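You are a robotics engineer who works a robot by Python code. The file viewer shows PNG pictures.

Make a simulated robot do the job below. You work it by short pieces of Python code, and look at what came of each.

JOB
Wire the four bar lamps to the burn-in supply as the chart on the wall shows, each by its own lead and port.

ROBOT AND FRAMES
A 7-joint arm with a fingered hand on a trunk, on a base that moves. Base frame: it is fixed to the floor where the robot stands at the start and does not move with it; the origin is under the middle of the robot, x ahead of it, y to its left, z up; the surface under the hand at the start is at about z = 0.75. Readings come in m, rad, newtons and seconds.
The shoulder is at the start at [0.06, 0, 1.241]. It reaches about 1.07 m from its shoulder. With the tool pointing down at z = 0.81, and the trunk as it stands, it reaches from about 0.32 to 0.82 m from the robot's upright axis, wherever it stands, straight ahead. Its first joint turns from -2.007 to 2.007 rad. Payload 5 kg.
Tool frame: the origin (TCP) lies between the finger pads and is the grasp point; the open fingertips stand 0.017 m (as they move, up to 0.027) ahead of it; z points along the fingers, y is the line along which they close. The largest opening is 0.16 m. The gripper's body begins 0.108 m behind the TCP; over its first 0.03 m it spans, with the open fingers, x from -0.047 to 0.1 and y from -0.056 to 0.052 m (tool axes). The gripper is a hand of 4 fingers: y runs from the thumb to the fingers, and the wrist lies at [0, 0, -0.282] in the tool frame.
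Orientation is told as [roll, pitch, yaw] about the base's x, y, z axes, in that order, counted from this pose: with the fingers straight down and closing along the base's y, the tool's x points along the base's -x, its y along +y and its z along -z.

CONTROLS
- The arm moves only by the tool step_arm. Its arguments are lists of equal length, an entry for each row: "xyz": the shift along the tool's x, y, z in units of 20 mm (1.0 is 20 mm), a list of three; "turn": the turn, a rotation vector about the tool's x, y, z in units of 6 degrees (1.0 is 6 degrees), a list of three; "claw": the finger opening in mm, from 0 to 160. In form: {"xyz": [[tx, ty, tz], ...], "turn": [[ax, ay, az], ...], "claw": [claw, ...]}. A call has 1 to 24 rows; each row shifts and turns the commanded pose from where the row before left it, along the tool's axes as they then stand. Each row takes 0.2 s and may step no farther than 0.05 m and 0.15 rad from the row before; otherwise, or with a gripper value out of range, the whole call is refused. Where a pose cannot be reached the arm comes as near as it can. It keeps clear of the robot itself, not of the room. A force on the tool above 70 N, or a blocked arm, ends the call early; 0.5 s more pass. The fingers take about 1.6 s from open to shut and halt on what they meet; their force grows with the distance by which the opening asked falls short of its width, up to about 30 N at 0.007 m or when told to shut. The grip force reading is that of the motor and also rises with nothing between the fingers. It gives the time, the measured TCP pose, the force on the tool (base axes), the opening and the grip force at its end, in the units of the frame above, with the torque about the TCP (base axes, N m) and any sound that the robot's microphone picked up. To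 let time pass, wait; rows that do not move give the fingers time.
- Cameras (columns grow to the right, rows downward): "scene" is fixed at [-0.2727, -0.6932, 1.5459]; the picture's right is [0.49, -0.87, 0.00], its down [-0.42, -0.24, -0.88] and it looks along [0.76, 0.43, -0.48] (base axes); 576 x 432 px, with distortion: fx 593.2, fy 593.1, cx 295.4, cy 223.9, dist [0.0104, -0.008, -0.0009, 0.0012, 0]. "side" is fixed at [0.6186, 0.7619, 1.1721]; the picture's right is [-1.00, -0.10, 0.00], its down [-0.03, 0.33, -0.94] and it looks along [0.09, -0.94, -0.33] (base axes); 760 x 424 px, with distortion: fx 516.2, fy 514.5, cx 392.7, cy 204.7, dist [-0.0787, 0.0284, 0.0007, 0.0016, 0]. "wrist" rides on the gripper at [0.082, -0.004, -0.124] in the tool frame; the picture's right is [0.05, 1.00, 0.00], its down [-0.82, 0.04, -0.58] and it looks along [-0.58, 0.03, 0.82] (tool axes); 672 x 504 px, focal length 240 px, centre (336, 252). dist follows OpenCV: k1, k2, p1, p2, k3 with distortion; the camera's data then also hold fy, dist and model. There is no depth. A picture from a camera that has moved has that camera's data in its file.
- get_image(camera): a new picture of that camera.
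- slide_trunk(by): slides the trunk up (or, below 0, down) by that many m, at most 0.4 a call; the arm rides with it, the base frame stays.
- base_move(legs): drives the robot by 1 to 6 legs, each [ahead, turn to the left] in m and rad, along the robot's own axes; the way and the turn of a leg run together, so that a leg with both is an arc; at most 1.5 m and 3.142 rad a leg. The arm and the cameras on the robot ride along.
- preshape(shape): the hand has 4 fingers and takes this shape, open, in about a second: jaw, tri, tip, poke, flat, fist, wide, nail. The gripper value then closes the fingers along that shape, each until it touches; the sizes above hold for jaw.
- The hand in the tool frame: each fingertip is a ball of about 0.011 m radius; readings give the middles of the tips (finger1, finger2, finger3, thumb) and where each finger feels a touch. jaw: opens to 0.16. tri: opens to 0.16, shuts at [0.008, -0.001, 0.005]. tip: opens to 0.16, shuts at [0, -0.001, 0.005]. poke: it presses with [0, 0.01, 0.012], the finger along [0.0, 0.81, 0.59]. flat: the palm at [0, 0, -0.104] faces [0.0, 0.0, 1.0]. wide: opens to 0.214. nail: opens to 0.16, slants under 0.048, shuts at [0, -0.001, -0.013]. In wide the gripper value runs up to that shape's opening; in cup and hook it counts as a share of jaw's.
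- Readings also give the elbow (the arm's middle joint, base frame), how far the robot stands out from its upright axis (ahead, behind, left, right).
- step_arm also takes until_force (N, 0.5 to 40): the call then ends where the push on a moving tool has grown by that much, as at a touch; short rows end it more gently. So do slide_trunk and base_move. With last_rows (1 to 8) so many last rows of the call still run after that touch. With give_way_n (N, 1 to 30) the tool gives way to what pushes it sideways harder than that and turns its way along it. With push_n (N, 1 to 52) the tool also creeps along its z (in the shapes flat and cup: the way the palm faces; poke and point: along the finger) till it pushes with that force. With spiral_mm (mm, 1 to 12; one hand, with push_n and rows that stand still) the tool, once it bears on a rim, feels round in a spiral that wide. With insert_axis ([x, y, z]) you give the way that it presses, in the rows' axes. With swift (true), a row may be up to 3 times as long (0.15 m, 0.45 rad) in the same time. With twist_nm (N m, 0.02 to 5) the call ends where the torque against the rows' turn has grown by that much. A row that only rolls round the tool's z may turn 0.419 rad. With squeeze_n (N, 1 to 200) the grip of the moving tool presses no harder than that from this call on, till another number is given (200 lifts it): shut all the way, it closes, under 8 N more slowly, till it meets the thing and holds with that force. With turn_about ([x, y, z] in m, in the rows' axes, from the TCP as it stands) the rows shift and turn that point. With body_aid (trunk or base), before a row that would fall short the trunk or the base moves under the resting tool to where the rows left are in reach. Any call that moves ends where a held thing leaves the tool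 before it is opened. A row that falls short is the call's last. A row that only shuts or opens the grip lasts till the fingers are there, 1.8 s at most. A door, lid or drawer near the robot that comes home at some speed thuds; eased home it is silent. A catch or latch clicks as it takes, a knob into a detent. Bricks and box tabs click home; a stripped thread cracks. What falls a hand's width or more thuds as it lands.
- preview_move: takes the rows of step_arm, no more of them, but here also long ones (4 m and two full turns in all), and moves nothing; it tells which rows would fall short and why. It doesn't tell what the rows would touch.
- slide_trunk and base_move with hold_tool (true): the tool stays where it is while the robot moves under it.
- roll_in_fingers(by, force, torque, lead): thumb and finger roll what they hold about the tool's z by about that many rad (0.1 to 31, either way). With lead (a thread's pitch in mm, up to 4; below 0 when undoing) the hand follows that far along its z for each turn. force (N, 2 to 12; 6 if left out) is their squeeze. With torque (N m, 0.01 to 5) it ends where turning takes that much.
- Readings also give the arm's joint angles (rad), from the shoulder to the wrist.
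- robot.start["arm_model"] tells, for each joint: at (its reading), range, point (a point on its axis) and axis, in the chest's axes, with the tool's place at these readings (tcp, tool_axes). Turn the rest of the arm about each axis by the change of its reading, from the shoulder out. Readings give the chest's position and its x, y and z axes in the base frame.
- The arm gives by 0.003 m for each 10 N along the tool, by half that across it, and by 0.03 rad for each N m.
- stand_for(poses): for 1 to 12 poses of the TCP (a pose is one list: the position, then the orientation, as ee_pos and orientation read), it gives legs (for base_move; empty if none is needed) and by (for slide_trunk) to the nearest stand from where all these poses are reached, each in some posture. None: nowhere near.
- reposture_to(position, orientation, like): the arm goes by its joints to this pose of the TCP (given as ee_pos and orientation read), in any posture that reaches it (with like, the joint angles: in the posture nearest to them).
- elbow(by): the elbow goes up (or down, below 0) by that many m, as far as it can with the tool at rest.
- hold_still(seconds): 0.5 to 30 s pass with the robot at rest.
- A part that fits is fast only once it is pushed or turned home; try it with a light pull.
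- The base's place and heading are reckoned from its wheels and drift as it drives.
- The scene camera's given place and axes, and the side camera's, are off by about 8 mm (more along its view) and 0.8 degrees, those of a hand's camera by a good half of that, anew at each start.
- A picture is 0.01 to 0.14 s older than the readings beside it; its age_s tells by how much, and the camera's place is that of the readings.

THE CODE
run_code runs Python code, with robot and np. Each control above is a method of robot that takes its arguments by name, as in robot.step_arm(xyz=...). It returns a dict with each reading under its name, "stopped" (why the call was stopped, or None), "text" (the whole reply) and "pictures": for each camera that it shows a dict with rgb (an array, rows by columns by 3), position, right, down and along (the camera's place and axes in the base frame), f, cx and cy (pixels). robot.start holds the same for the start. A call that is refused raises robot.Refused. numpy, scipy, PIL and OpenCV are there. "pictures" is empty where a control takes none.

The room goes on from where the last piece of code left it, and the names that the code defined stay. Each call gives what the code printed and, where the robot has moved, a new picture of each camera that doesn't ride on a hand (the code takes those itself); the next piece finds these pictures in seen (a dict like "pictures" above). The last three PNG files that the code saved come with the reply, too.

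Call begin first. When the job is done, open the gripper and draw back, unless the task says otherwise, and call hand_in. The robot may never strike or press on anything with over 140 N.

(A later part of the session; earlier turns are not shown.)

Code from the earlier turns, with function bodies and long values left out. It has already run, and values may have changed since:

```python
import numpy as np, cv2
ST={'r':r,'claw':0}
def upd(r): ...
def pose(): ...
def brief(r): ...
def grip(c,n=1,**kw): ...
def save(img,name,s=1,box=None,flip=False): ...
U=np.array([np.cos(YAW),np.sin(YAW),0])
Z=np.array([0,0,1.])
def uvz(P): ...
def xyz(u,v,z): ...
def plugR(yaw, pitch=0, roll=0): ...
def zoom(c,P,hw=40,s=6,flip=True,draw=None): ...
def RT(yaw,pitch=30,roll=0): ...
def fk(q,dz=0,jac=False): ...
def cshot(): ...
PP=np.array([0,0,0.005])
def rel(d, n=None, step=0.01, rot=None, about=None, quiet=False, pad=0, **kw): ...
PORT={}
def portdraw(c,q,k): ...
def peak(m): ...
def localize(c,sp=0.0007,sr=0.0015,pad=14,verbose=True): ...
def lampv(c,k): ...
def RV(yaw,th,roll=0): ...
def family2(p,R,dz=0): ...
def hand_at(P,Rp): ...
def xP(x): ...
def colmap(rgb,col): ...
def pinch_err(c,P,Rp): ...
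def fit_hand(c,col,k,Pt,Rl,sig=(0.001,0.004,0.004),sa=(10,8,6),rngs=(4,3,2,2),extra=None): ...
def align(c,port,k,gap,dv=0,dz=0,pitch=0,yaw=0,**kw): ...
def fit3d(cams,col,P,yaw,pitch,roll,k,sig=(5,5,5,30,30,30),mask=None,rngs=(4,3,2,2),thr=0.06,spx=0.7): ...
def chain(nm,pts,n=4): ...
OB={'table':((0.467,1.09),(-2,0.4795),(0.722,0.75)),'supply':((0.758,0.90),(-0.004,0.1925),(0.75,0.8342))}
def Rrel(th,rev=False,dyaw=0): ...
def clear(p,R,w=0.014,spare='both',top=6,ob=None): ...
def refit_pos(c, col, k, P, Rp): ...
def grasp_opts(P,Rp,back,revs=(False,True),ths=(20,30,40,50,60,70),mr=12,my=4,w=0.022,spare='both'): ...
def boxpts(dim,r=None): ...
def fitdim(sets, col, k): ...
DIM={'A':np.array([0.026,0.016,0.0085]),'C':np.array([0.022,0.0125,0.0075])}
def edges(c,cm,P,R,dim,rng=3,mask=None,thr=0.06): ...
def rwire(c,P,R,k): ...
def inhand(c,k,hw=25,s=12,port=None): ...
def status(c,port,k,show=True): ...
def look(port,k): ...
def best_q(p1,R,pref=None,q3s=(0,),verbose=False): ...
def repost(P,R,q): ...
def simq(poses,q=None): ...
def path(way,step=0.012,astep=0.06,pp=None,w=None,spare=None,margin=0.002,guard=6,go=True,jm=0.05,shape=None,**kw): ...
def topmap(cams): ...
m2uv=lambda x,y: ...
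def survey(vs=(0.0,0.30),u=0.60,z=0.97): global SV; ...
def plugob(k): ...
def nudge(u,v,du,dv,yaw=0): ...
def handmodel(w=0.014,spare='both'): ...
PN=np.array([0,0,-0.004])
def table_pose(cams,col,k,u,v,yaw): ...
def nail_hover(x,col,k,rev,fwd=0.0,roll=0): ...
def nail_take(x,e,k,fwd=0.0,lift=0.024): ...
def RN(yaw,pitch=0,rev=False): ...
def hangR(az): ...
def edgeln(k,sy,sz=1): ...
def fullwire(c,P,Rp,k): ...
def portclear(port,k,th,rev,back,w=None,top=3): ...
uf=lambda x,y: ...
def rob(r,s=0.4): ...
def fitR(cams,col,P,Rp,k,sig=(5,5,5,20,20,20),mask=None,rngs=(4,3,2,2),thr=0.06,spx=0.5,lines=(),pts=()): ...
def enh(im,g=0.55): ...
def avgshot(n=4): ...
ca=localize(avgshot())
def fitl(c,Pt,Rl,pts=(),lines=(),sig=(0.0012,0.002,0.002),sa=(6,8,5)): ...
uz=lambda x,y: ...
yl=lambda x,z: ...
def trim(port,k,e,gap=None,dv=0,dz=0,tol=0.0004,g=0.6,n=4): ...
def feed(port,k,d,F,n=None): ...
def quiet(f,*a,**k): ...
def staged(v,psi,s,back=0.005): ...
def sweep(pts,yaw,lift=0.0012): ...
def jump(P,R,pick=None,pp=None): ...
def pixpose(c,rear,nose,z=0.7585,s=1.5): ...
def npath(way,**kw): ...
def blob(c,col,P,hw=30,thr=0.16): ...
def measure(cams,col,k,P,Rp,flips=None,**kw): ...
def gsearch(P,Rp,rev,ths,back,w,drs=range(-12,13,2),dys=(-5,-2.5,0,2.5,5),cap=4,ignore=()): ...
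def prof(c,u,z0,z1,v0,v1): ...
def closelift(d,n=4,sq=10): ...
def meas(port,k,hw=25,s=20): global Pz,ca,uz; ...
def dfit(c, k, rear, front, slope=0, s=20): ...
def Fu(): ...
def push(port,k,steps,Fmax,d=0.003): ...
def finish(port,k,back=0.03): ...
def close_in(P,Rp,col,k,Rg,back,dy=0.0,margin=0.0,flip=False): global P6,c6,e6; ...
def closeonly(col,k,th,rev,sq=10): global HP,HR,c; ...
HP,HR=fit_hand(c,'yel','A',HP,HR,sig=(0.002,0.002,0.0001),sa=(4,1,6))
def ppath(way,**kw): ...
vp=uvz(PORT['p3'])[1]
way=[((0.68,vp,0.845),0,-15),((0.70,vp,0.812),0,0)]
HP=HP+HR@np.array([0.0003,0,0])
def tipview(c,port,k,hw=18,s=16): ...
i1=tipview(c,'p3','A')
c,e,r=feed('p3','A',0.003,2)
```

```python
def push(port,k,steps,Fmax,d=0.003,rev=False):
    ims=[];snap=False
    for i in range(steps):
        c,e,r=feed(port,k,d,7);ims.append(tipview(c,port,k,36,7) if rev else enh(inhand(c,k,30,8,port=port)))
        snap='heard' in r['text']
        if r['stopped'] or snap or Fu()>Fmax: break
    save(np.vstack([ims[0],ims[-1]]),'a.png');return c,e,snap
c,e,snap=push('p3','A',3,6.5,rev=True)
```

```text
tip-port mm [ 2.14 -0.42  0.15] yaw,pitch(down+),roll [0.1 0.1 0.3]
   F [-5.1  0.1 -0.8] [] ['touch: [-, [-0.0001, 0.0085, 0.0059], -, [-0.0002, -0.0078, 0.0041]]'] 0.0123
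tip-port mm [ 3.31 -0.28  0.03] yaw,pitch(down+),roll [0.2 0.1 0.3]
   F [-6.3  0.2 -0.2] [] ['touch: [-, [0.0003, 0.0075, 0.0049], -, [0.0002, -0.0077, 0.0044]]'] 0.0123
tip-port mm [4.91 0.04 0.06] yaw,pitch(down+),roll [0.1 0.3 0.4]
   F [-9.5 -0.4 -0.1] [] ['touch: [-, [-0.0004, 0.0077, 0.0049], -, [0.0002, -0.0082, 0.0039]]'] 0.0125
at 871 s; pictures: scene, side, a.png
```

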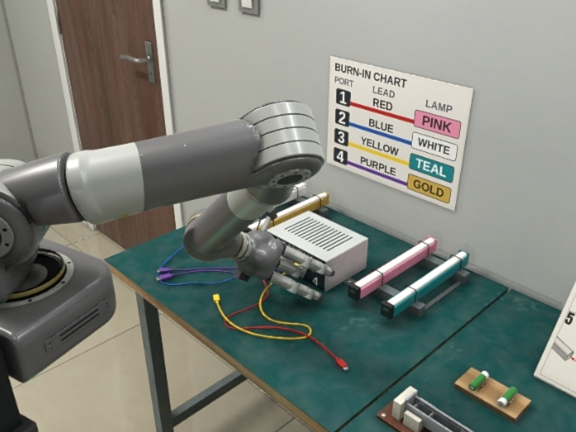

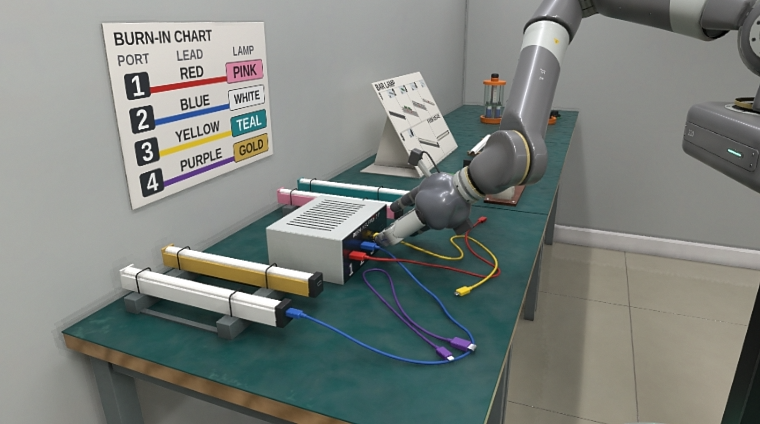

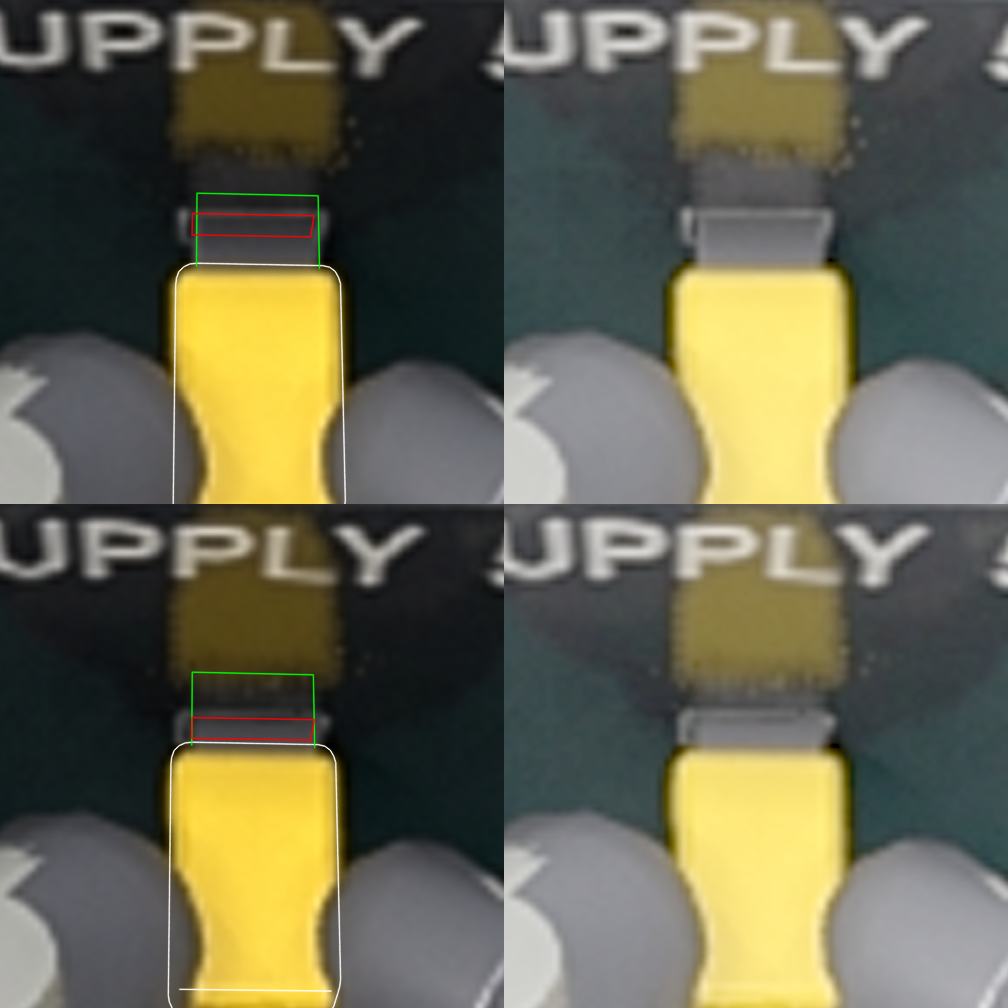

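```python
c,e,snap=push('p3','A',3,13,d=0.0025,rev=True)
def finish(port,k,rev=False,back=0.03,extra=4):
    c,e,r=feed(port,k,0.002,6)
    for i in range(8):
        F=Fu()
        if F<-1.8: break
        c,e,r=feed(port,k,-float(np.clip((F+2.5)*0.0005,0.001,0.005)),30)
    c,e,r=feed(port,k,0.0015,30)
    r=grip(DIM[k][1]*1000+extra,2,squeeze_n=200);brief(r)
    p,R=pose();r=rel(-R[:,2]*back*0.7+Z*back*0.4,n=4,until_force=3)
    OB.update(plugob(port))
    if r['stopped']: return
    p,R=pose();path([(p+R@PP+Z*0.06,R)],guard=4,step=0.02)
    c=localize(cshot());Pc=PORT[port]-U*DIM[k][0]/2
    save(zoom(c,Pc,75,5,flip=not rev,draw=rwire(c,Pc,plugR(0),k)),'b.png')
if snap: finish('p3','A',True)
```

```text
tip-port mm [ 7.96 -0.05 -0.25] yaw,pitch(down+),roll [0.2 0.3 0.5]
   F [-7.8  0.4 -0. ] ['heard: snap'] ['touch: [-, [0.0004, 0.0076, 0.0048], -, [0.0004, -0.008, 0.0043]]'] 0.0125
tip-port mm [ 9.22  0.23 -0.29] yaw,pitch(down+),roll [0.1 0.2 0.5]
   F [-9.9 -0.1  0.4] [] ['touch: [-, [-0.0003, 0.0084, 0.0048], -, [-0.0001, -0.0077, 0.0038]]'] 0.0126
tip-port mm [ 8.6  -0.25  0.03] yaw,pitch(down+),roll [0.2 0.1 0.4]
   F [-1.1  2.2  0. ] [] ['touch: [-, [-0.0002, 0.0078, 0.005], -, [-0.0002, -0.0072, 0.0041]]'] 0.0125
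tip-port mm [ 8.34 -0.24  0.03] yaw,pitch(down+),roll [ 0.1 -0.1  0.3]
   F [ 1.9  1.2 -0.1] [] ['touch: [-, [-0.0004, 0.0078, 0.0055], -, [0.0001, -0.008, 0.0039]]'] 0.0124
tip-port mm [ 8.42 -0.52 -0.22] yaw,pitch(down+),roll [ 0.2 -0.   0.3]
   F [0.4 3.  0.4] [] ['touch: [-, [0.0009, 0.008, 0.0049], -, [0.0001, -0.0081, 0.0035]]'] 0.0124
t 880.5 pos [0.7245, -0.13, 0.7987] ori [0.014, 0.927, 2.846] F [0.4, -0.3, -0.5] T [-0.01, 0.0, 0.0] w 0.0198 gf 0.0 stop: None ['mean force: [0.31, 1.37, 0.35]', 'touch: [-, -, -, [-0.0003, -0.0102, 0.0038]]']
t 882.2 pos [0.7103, -0.1257, 0.8241] ori [0.014, 0.927, 2.846] F [0.0, 0.1, 0.0] T [-0.01, -0.02, -0.01] w 0.0194 gf 0.0 stop: None []
rows 3 least clearance ('tnail/supply', 19.8, 1) joint margin (0.2, 4) q end [ 1.1  1.1  0.9  2.4  0.7 -1.2  1. ]
t 885.0 pos [0.7111, -0.1238, 0.8839] ori [0.014, 0.927, 2.846] F [-1.8, -0.2, 0.1] T [-0.03, 0.0, 0.05] w 0.0194 gf 0.1 stop: None []
   q [1.063, 1.07, 0.948, 2.361, 0.747, -1.257, 0.965]
loc ['t', 't', 'vent', 'vent', 'vent'] shift uvz [1.08 0.4  0.75] rms px 0.34
at 886 s; pictures: scene, side, a.png, b.png
```

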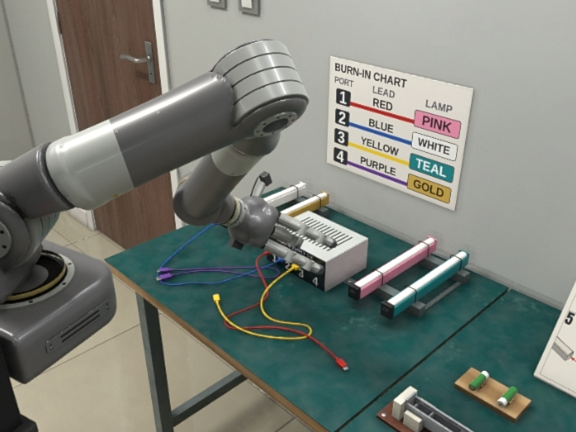

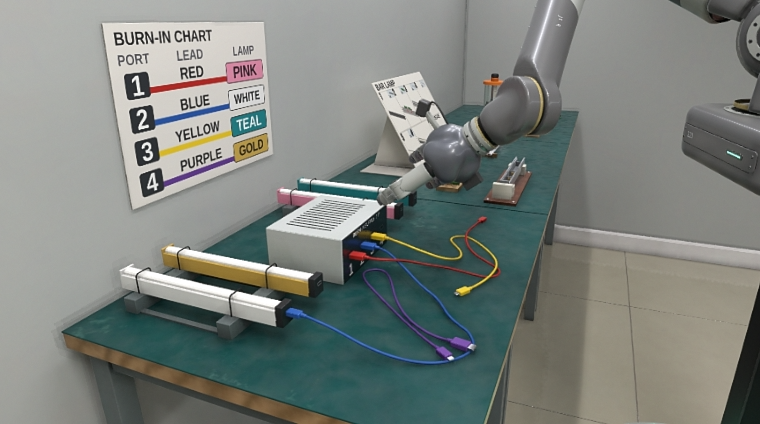

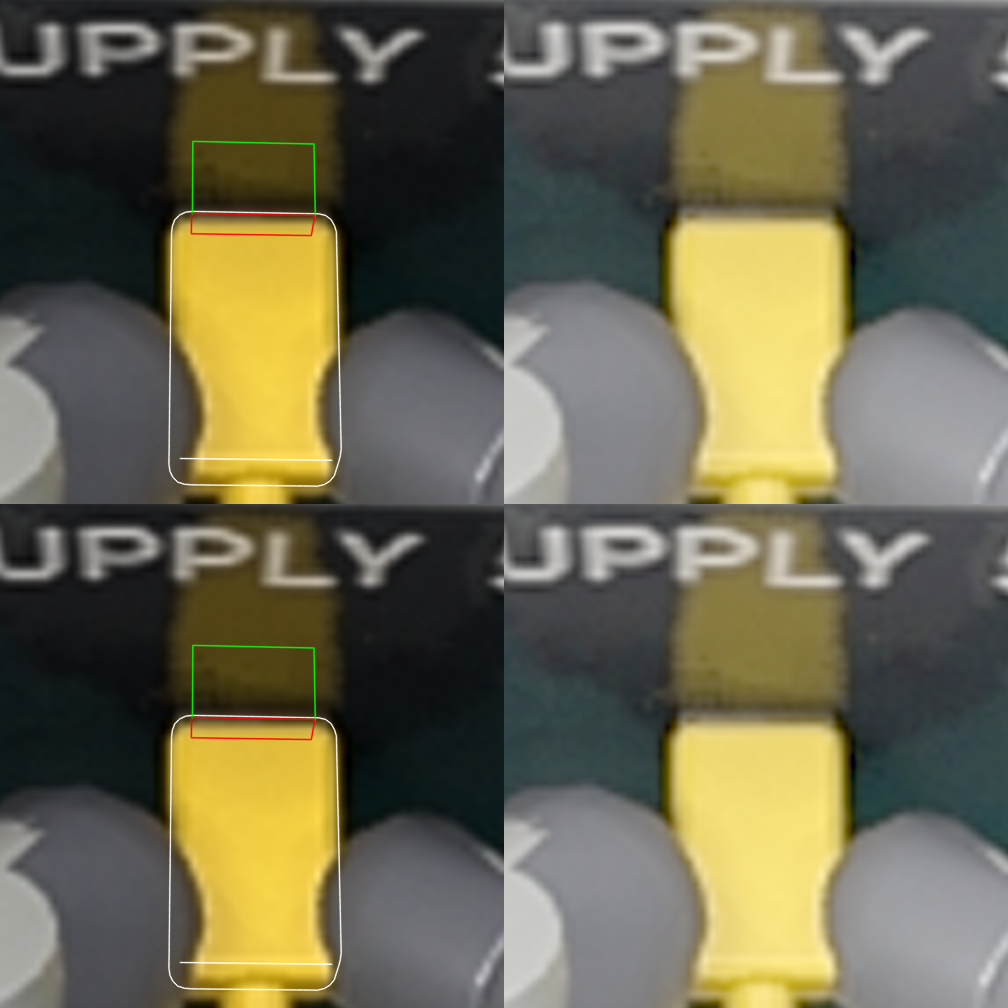

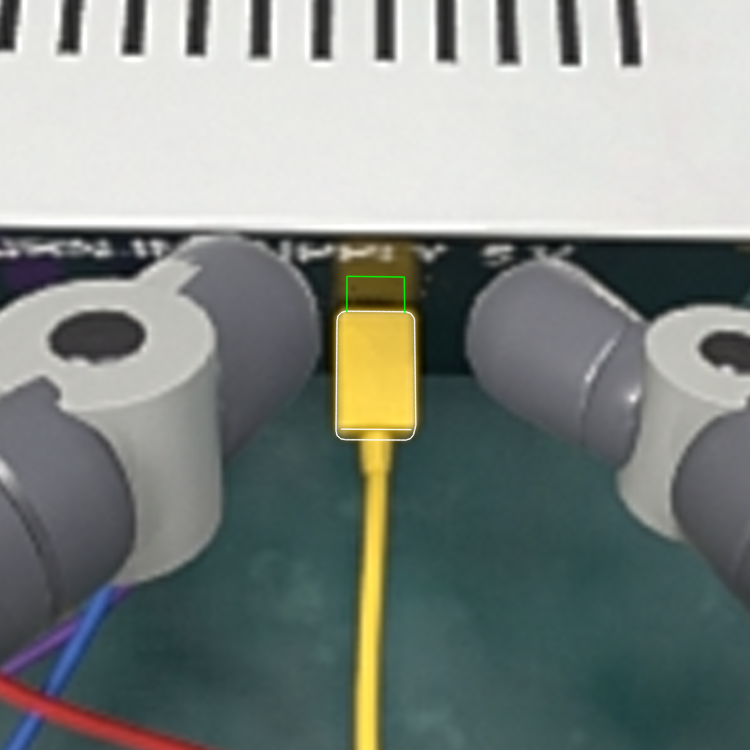

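```python
p,R=pose();path([(xyz(0.68,0.05,0.96),plugR(0,-20)@HR.T)],guard=0,step=0.03)
jump(xyz(0.60,0.0,0.97),RT(0,-8),pick=lambda q:abs(q[4])+abs(q[6]+2))
grip(160);survey(vs=(-0.03,0.28))
```

```text
rows 6 least clearance ('tnail/supply', 57.1, 1) joint margin (0.19, 4) q end [ 1.1  0.5  1.   2.3  1.5 -0.6  0.2]
t 887.2 pos [0.6662, -0.1332, 0.964] ori [0.029, 0.582, 2.848] F [0.4, -1.0, -0.8] T [0.02, -0.01, 0.02] w 0.0194 gf 0.1 stop: None []
   q [1.169, 0.564, 1.08, 2.328, 1.47, -0.604, 0.258]
postures [[0.3, 0.4, 0.0, 1.9, -2.9, -1.1, 1.8], [0.3, 0.4, 0.0, 1.9, -0.3, 1.1, -1.9]]
t 891.0 pos [0.5787, -0.1608, 0.9752] ori [0.005, 0.137, -0.271] F [0.4, 0.2, -0.1] T [0.04, -0.01, 0.01] w 0.0194 gf 0.0 stop: None []
q [0.379, 0.414, 0.028, 1.941, -0.314, 1.084, -1.932]
rows 1 least clearance ('', 99, 0) joint margin (0.64, 4) q end [ 0.4  0.4  0.   1.9 -0.3  1.1 -2. ]
t 893.2 pos [0.5709, -0.1917, 0.9741] ori [-0.008, 0.14, -0.276] F [-0.4, 0.5, -0.2] T [-0.01, 0.0, 0.02] w 0.1593 gf 0.1 stop: None []
   q [0.417, 0.424, 0.01, 1.929, -0.328, 1.084, -1.974]
rows 9 least clearance ('', 99, 0) joint margin (0.63, 4) q end [-0.1  0.5  0.2  1.7 -0.3  1.2 -1.4]
t 896.0 pos [0.6501, 0.1089, 0.9788] ori [-0.002, 0.139, -0.266] F [-0.4, 0.3, -0.6] T [0.0, 0.04, -0.05] w 0.1593 gf 0.0 stop: None []
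   q [-0.079, 0.517, 0.136, 1.761, -0.326, 1.164, -1.419]
at 896 s; pictures: scene, side, map.png
```

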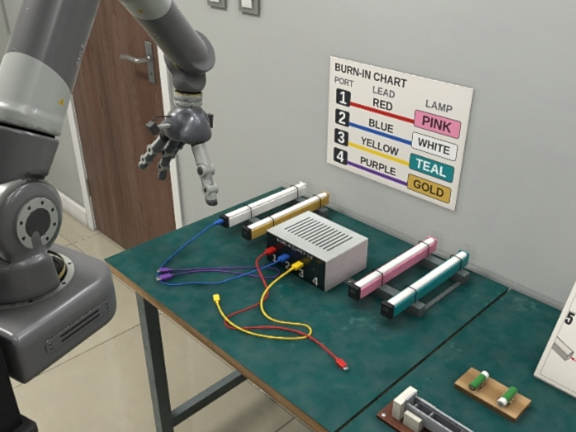

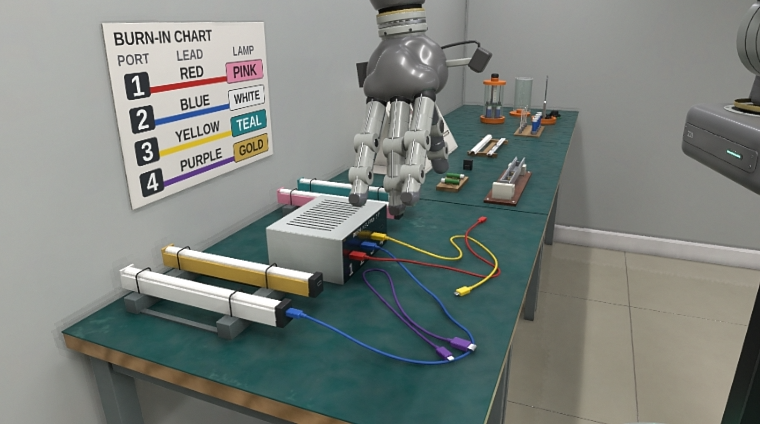

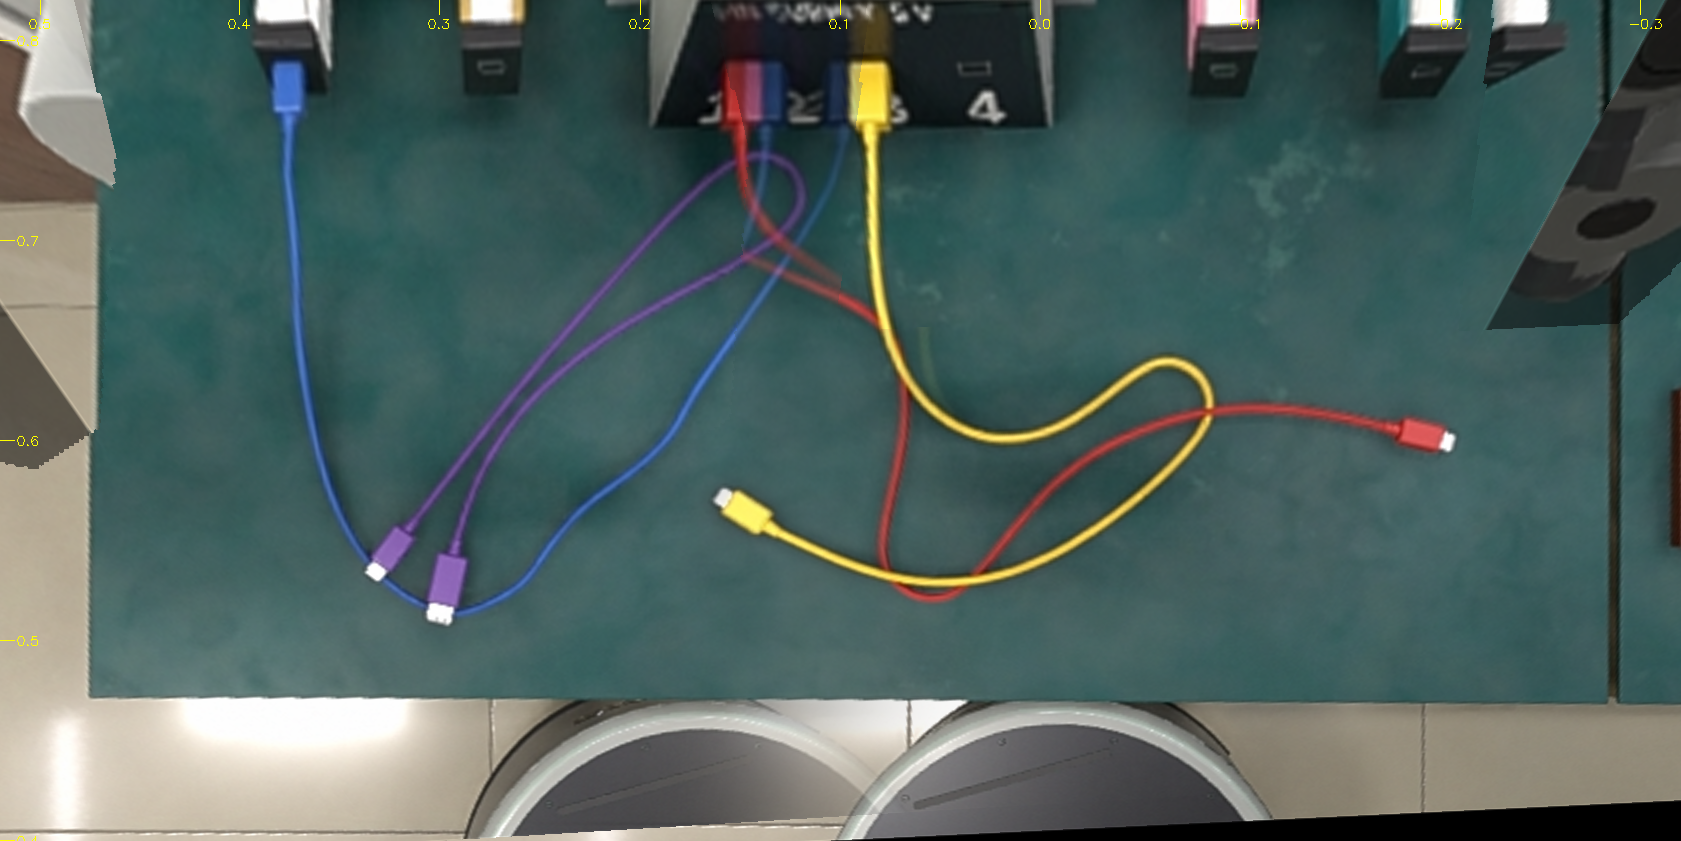

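```python
def mappose(rear,nose):
    a=np.array(m2uv(*rear));b=np.array(m2uv(*nose));m=(a+b)/2;return m[0],m[1],np.degrees(np.arctan2(b[1]-a[1],b[0]-a[0]))
xrC=table_pose(SV[:1],'red','C',*mappose((1398,430),(1442,439)))
r=upd(robot.slide_trunk(by=0.16))
upd(robot.preshape(shape='nail'));grip(20,squeeze_n=200)
P=xP(xrC)[0];R=RN(xrC[3],0,False)
print(clear(P-R@PN,R,0.02,'both',10))
jump(P+Z*0.18,R,pp=PN,pick=lambda q:abs(q[4])+abs(q[6]+0.5))
x,e=nail_hover(xrC,'red','C',False)
```

```text
red C [ 603.4 -190.6  753.7 -104.2   -0.    -0. ] px shifts [-0. -0.] [77] med 0.16
[('f1in/table', -15.8), ('f3in/table', -15.8), ('tnail/table', -0.3), ('fnail/table', -0.3), ('thumb/table', 0.9), ('f2/table', 1.2), ('f1open/table', 3.2), ('f3open/table', 3.2), ('f1open/teal_cap', 18.8), ('f1open/teal', 18.9)]
postures [[0.7, 0.8, 0.0, 1.9, -0.1, 0.5, -0.3]]
t 906.4 pos [0.5302, -0.3458, 0.9292] ori [0.0, 0.004, -2.093] F [0.3, -0.5, 0.3] T [-0.02, 0.01, -0.03] w 0.0195 gf 0.0 stop: None []
q [0.735, 0.845, 0.0, 1.869, -0.119, 0.492, -0.346]
rows 5 least clearance ('f1open/teal_cap', 16.6, 5) joint margin (0.72, 4) q end [ 0.7  1.1 -0.   1.7 -0.1  0.3 -0.3]
t 908.1 pos [0.5286, -0.3448, 0.7981] ori [0.0, 0.0, -2.092] F [-0.8, 0.4, -0.9] T [0.01, 0.0, 0.0] w 0.0195 gf 0.0 stop: None []
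   q [0.733, 1.148, -0.002, 1.723, -0.075, 0.311, -0.297]
rows 3 least clearance ('tnail/table', 15.7, 3) joint margin (0.87, 4) q end [ 0.7  1.2 -0.   1.7 -0.1  0.3 -0.3]
t 909.8 pos [0.5295, -0.3464, 0.7678] ori [0.002, 0.0, -2.092] F [0.7, -0.3, 0.5] T [-0.02, 0.01, -0.02] w 0.0195 gf 0.1 stop: None []
   q [0.735, 1.222, 0.0, 1.665, -0.072, 0.293, -0.293]
red C [ 602.5 -190.4  754.9 -103.5   -0.     0. ] px shifts [0.  0.1] [141] med 0.34
pinch rel plug [ 0.9  1.1 16.7] tips y [ 0.0213 -0.0217]
at 910 s; pictures: scene, side, a.png
```

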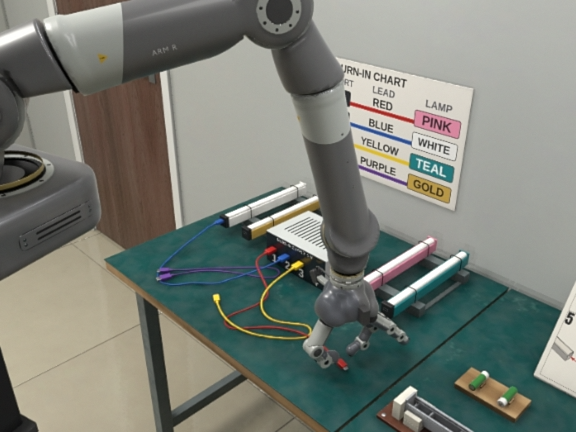

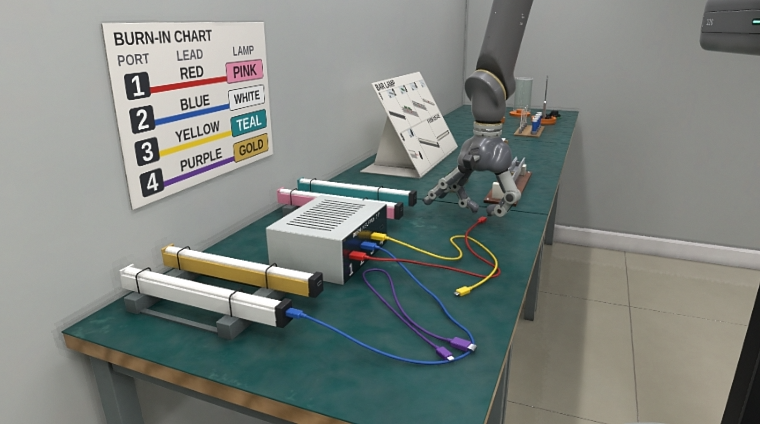

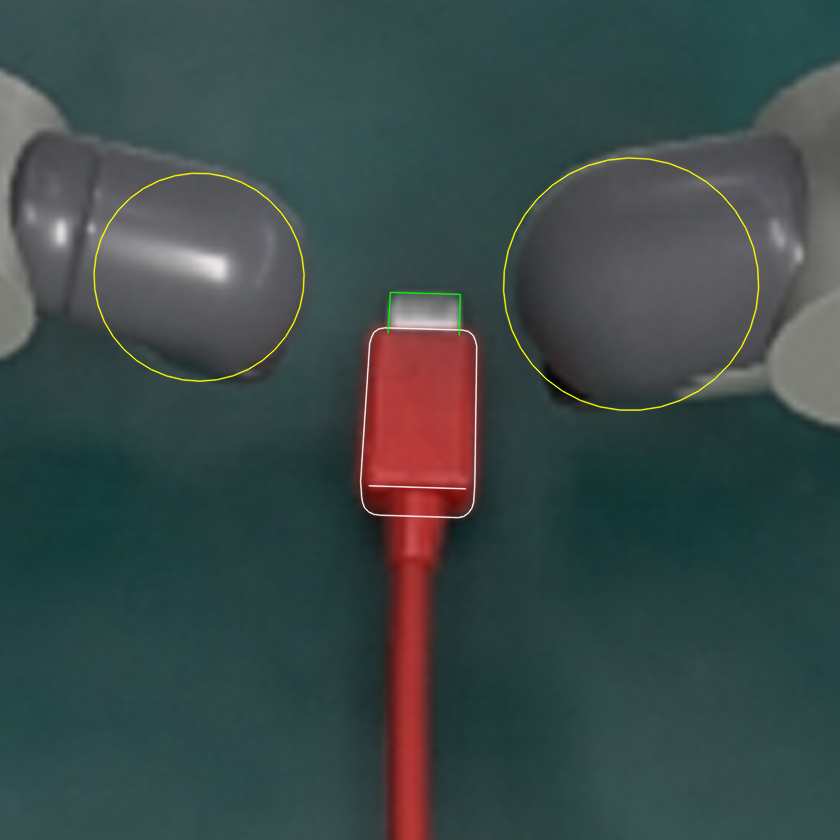

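```python
OB['rig']=((0.54,0.64),(-0.56,-0.315),(0.75,0.80));OB['cells']=((0.64,0.73),(-0.50,-0.35),(0.75,0.78))
c=nail_take(x,e,'C')
npath([((0.60,-0.20,0.80),-105),((0.585,-0.215,0.815),-115),((0.53,-0.18,0.815),-155),((0.48,-0.125,0.80),-188)],step=0.015,astep=0.08,guard=0)
c=cshot();save(c['rgb'],'w.png',1.2)
```

```text
t 913.5 pos [0.5308, -0.3457, 0.7483] ori [0.002, 0.0, -2.092] F [0.5, -0.1, 0.7] T [-0.05, 0.04, 0.03] w 0.0202 gf 0.1 stop: stopped in row 8: the force on the tool changed by as much as was asked; the commanded pose now lies on the row's line, as far along as the tool got ['touch: [-, -, -, [0.0, -0.0227, -0.0014]]', "stopped in row 8: the force on the tool changed by as much as was asked; the commanded pose now lies on the row's line, as far along as the tool got"]
t 914.8 pos [0.5308, -0.3461, 0.7485] ori [0.009, -0.001, -2.089] F [3.0, -0.8, 3.0] T [-0.22, -0.35, -0.03] w 0.0083 gf 5.1 stop: None ['touch: [[0.0299, 0.1176, 0.0], [-0.0002, 0.0055, -0.0094], [-0.0303, 0.1178, -0.0003], [0.0007, -0.0085, -0.0088]]']
t 915.8 pos [0.5312, -0.3454, 0.7689] ori [-0.001, -0.002, -2.088] F [0.2, -0.1, -0.1] T [-0.02, 0.03, -0.01] w 0.0072 gf 4.9 stop: None ['touch: [-, [0.0006, 0.0053, -0.0086], -, [-0.0004, -0.0076, -0.0094]]']
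t 916.4 pos [0.5311, -0.3458, 0.7688] ori [-0.001, -0.002, -2.088] F [0.0, -0.4, 0.0] T [0.0, 0.03, -0.02] w 0.0072 gf 4.7 stop: None ['mean force: [-0.09, -0.06, 0.01]', 'touch: [-, [-0.0004, 0.0056, -0.009], -, [-0.0003, -0.0083, -0.0085]]']
rows 22 least clearance ('f3open/rig', 15.5, 11) joint margin (0.44, 4) q end [ 0.8  1.1  0.1  2.1  0.7 -0.1  0.6]
t 919.8 pos [0.463, -0.3174, 0.8127] ori [-0.001, 0.005, -2.962] F [-0.1, -0.2, 0.1] T [0.02, -0.02, -0.01] w 0.0002 gf 3.6 stop: stopped in row 16: the held thing left the tool; the commanded pose is now the measured one ['stopped in row 16: the held thing left the tool; the commanded pose is now the measured one']
Traceback (most recent call last):
  File "code162", line 3, in <module>
    npath([((0.60,-0.20,0.80),-105),((0.585,-0.215,0.815),-115),((0.53,-0.18,0.815),-155),((0.48,-0.125,0.80),-188)],step=0.015,astep=0.08,guard=0)
    ~~~~~^^^^^^^^^^^^^^^^^^^^^^^^^^^^^^^^^^^^^^^^^^^^^^^^^^^^^^^^^^^^^^^^^^^^^^^^^^^^^^^^^^^^^^^^^^^^^^^^^^^^^^^^^^^^^^^^^^^^^^^^^^^^^^^^^^^^^^^^^^
  File "code121", line 3, in npath
    return path([(xyz(*w[0]),RN(w[1],w[2] if len(w)>2 else 0,rev)) for w in way],pp=PN,**kw)
  File "code71", line 48, in path
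    if r['stopped']: brief(r);raise RuntimeError('stopped')
                              ^^^^^^^^^^^^^^^^^^^^^^^^^^^^^
RuntimeError: stopped
at 920 s; pictures: scene, side, b.png
```

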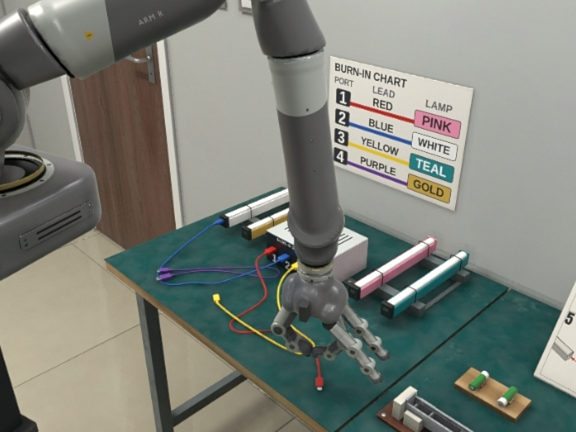

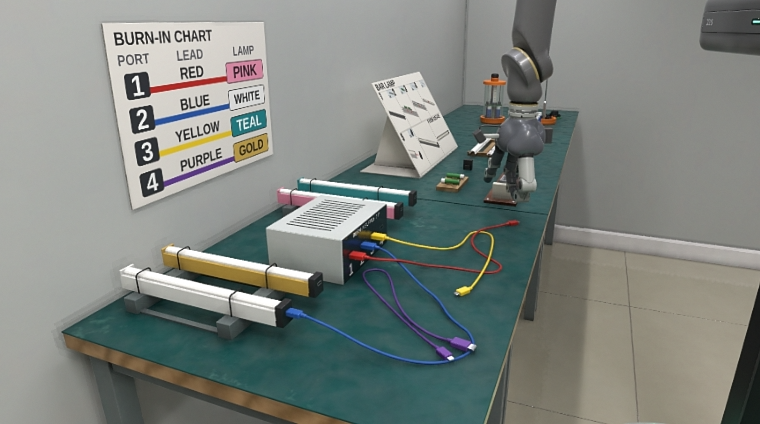

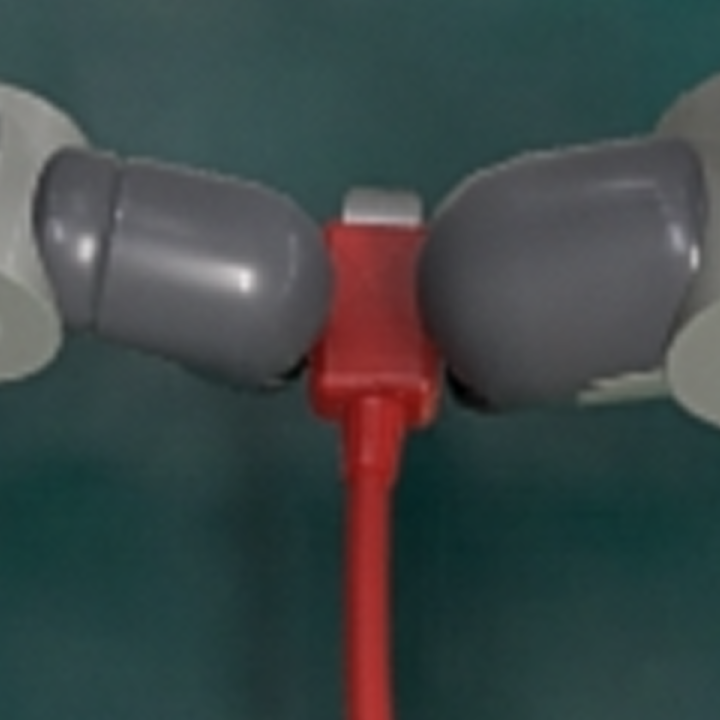

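```python
grip(20,squeeze_n=200)
p,R=pose();path([(p+R@PP+Z*0.04,R)],guard=0,step=0.02)
c=cshot();save(c['rgb'],'w.png',1.5)
```

```text
rows 3 least clearance ('f3open/rig', 30.7, 1) joint margin (0.56, 4) q end [ 0.7  1.  -0.1  2.   0.3  0.2  0.2]
t 921.9 pos [0.4636, -0.3157, 0.8539] ori [-0.001, 0.007, -2.96] F [-0.2, 0.2, 0.2] T [-0.01, -0.04, -0.02] w 0.0184 gf 0.1 stop: None []
   q [0.71, 0.956, -0.082, 2.014, 0.34, 0.211, 0.19]
at 922 s; pictures: scene, side, w.png
```

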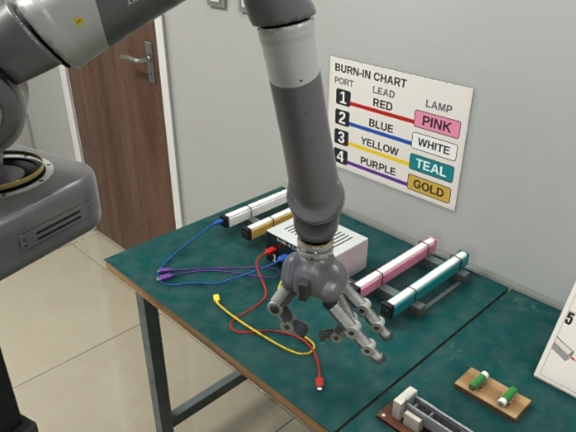

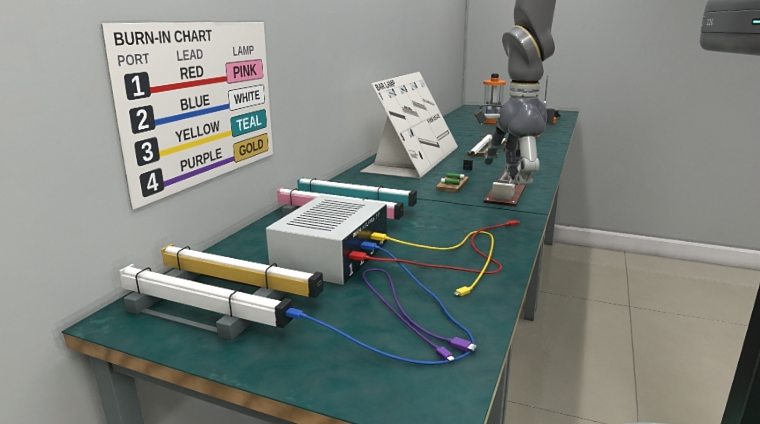

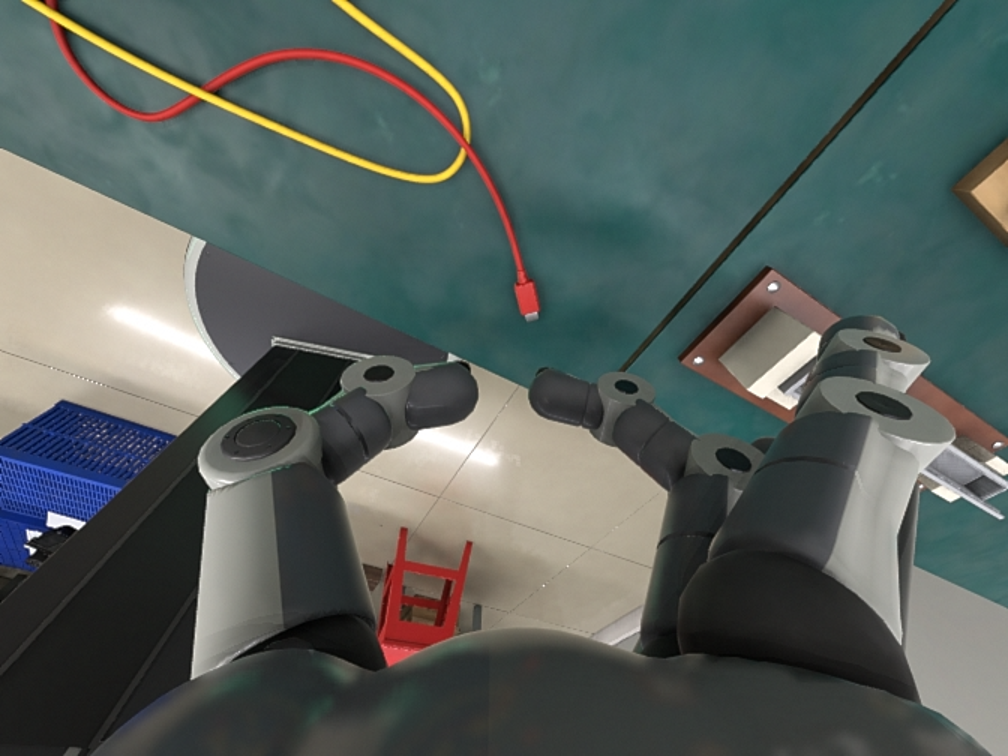

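```python
xrC=table_pose([c],'red','C',*pixpose(c,(524,279),(530,310),z=0.7575))
P=xP(xrC)[0];R=RN(xrC[3],0,True)
print(clear(P-R@PN,R,0.02,'both',6))
p,R0=pose();path([(p+R0@PP+Z*0.07,R0)],guard=0,step=0.03)
qs=best_q(P+Z*0.17-R@PN,R,q3s=(0,0.3),verbose=True)
q=min(qs,key=lambda q:abs(q[6]+2)+abs(q[4])*0.3)
repost(P+Z*0.17-R@PN+R@PP,R,q)
x,e=nail_hover(xrC,'red','C',True)
```

```text
red C [ 534.5 -195.7  753.8 -135.7   -0.     0.2] px shifts [0. 0.] [102] med 0.5
[('f3in/table', -15.7), ('tnail/table', -0.2), ('fnail/table', -0.2), ('thumb/table', 1.0), ('f2/table', 1.3), ('f3open/table', 3.3)]
rows 50 least clearance ('', 99, 0) joint margin (0.48, 4) q end [ 0.7  0.8 -0.1  2.1  0.3  0.3  0.2]
t 933.4 pos [0.4625, -0.3163, 0.9224] ori [0.0, 0.003, -0.004] F [0.0, -0.4, -0.7] T [0.01, 0.0, 0.02] w 0.0184 gf 0.0 stop: None []
   q [1.121, 0.826, 0.372, 2.086, -0.927, 0.436, -1.759]
    [ 0.81  0.8   0.    2.05 -0.09  0.34 -2.97]
    [ 1.08  0.83  0.3   2.05  2.58 -0.42  0.94]
    [ 1.08  0.83  0.3   2.05 -0.77  0.42 -2.42]
t 937.0 pos [0.4618, -0.3318, 0.9195] ori [0.0, 0.002, -2.825] F [-0.6, -0.4, -0.6] T [0.02, -0.03, -0.06] w 0.0185 gf 0.1 stop: None []
q [0.321, 0.911, -0.56, 2.049, 0.913, 0.585, -0.588]
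rows 25 least clearance ('f3open/rig', 15.7, 25) joint margin (-1.91, 7) q end [-0.1  1.7 -1.   1.9  1.5  1.3  4.9]
Traceback (most recent call last):
  File "code164", line 8, in <module>
    x,e=nail_hover(xrC,'red','C',True)
        ~~~~~~~~~~^^^^^^^^^^^^^^^^^^^^
  File "code76", line 18, in nail_hover
    path([(Pg+Z*0.05,R)],pp=PN,step=0.03,astep=0.12,guard=0);path([(Pg+Z*0.016,R)],pp=PN,step=0.012,guard=4)
    ~~~~^^^^^^^^^^^^^^^^^^^^^^^^^^^^^^^^^^^^^^^^^^^^^^^^^^^^
  File "code71", line 44, in path
    if m[0]<jm: raise RuntimeError('joint limit')
                ^^^^^^^^^^^^^^^^^^^^^^^^^^^^^^^^^
RuntimeError: joint limit
at 937 s; pictures: scene, side
```

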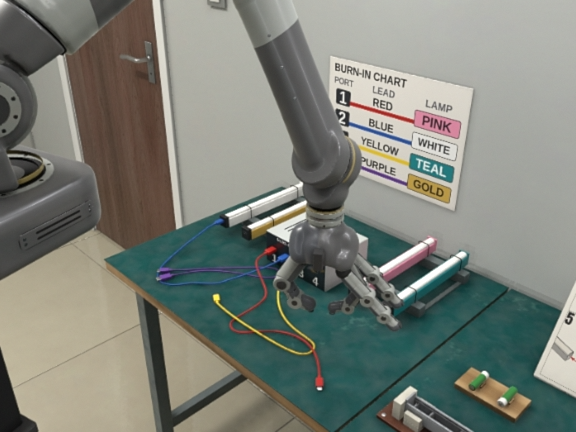

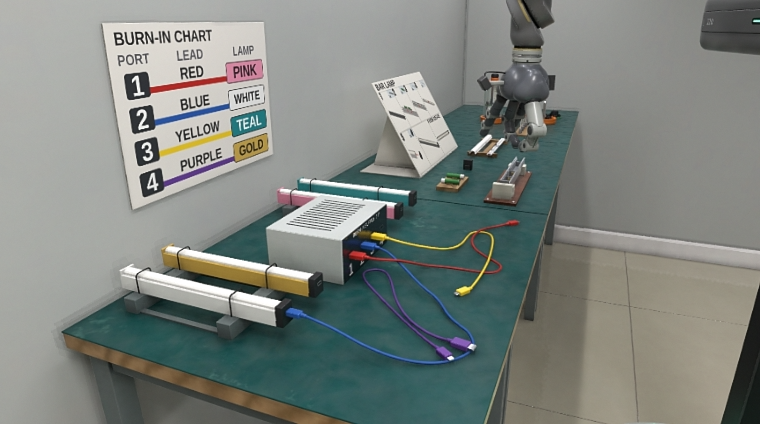

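```python
import types,dis
R0=np.diag([-1.,1,-1])
used={}
def gl(co):
    s={i.argval for i in dis.get_instructions(co) if i.opname=='LOAD_GLOBAL'}
    for k_ in co.co_consts:
        if isinstance(k_,types.CodeType): s|=gl(k_)
    return s
for n_,f_ in list(globals().items()):
    if isinstance(f_,types.FunctionType) and f_.__globals__ is globals():
        for g_ in gl(f_.__code__):
            if g_ in globals() and not isinstance(globals()[g_],(types.FunctionType,types.ModuleType,type)): used.setdefault(g_,[]).append(n_)
print({k:v[:3] for k,v in used.items()})
print(pose()[1].round(2),fk(np.array(ST['r']['joint angles']))[1].round(2))
```

```text
{'R0': ['o2R', 'R2o', 'Rt'], 'ST': ['upd', 'pose', 'goto'], 'robot': ['goto', 'prev', 'grip'], 'SH': ['shot', 'recam'], 'V': ['uvz', 'xyz', 'findport'], 'U': ['uvz', 'xyz', 'hand_for'], 'Z': ['uvz', 'xyz', 'findport'], 'par': ['find'], 'TC0': ['BA', 'avgpose', 'setcal'], 'RC0': ['BA', 'avgpose', 'setcal'], 'TC': ['mkcam'], 'RC': ['mkcam'], 'INT': ['mkcam'], 'Q': ['plane'], 'YAW': ['plugR', 'RT'], 'RR': ['boxpts', 'fitdim', 'rwire'], '_s': ['boxpts'], 'SG': ['boxpts', 'edges', 'plugdraw'], 'SHL': ['edges', 'plugdraw', 'wire'], 'PL': ['pp'], 'PP': ['tcp_for', 'path', 'grasp_opts'], 'AP': ['fk'], 'AM': ['fk'], 'QA': ['fk'], 'AX': ['fk'], 'DIM': ['plugdraw', 'wire', 'tipoff'], 'RES': ['ptemplate', 'findport'], 'HR': ['hand_for', 'status', 'hand_at'], 'HP': ['hand_for', 'status', 'hand_at'], 'PORT': ['hand_for', 'status', 'lampv'], 'MAP': ['addpatch', 'localize'], 'CC': ['addpatch'], 'OB': ['clear', 'finish'], 'FLIP': ['inhand'], 'QR': ['best_q', 'simq', 'jump'], 'SV': ['survey'], 'PN': ['nail_hover', 'npath'], 'ca': ['meas'], 'Pz': ['meas'], 'e6': ['close_in', 'closeonly'], 'c6': ['close_in'], 'P6': ['close_in'], 'c': ['closeonly']}
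[[ 0.95  0.31  0.  ]
 [ 0.31 -0.95  0.  ]
 [ 0.    0.   -1.  ]] [[ 0.95  0.31  0.  ]
 [ 0.31 -0.95 -0.  ]
 [ 0.    0.   -1.  ]]
at 937 s; pictures: none, as the robot has not moved
```

```python
P=xP(xrC)[0];R=RN(xrC[3],0,True)
q=min(best_q(P+Z*0.17-R@PN,R,q3s=(0.3,)),key=lambda q:abs(q[6]+2)+abs(q[4])*0.3)
repost(P+Z*0.17-R@PN+R@PP,R,q)
x,e=nail_hover(xrC,'red','C',True)
```

```text
t 940.9 pos [0.4621, -0.3321, 0.9198] ori [0.005, -0.002, 0.503] F [-0.1, -0.3, -0.2] T [0.0, -0.07, 0.0] w 0.0185 gf 0.1 stop: None []
q [1.086, 0.831, 0.307, 2.046, -0.773, 0.422, -2.423]
rows 5 least clearance ('tnail/table', 49.8, 5) joint margin (0.54, 4) q end [ 0.9  1.1  0.1  1.9 -0.8  0.2 -2.3]
t 942.6 pos [0.4626, -0.3335, 0.7991] ori [-0.002, -0.004, 0.5] F [0.7, 0.0, 0.5] T [0.01, 0.0, 0.01] w 0.0185 gf 0.1 stop: None []
   q [0.948, 1.112, 0.143, 1.899, -0.815, 0.211, -2.255]
rows 3 least clearance ('tnail/table', 15.8, 3) joint margin (0.69, 4) q end [ 0.9  1.2  0.1  1.8 -0.8  0.2 -2.2]
t 944.3 pos [0.4626, -0.3296, 0.7653] ori [-0.002, 0.008, 0.501] F [-0.5, 0.7, -1.2] T [0.0, -0.01, 0.02] w 0.0185 gf 0.0 stop: None []
   q [0.901, 1.19, 0.103, 1.847, -0.813, 0.171, -2.213]
red C [ 533.8 -197.7  759.  -136.7    0.    -0. ] px shifts [0.  0.1] [118] med 0.43
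pinch rel plug [-4.  -2.4 10.3] tips y [ 0.0206 -0.0222]
at 945 s; pictures: scene, side, a.png
```

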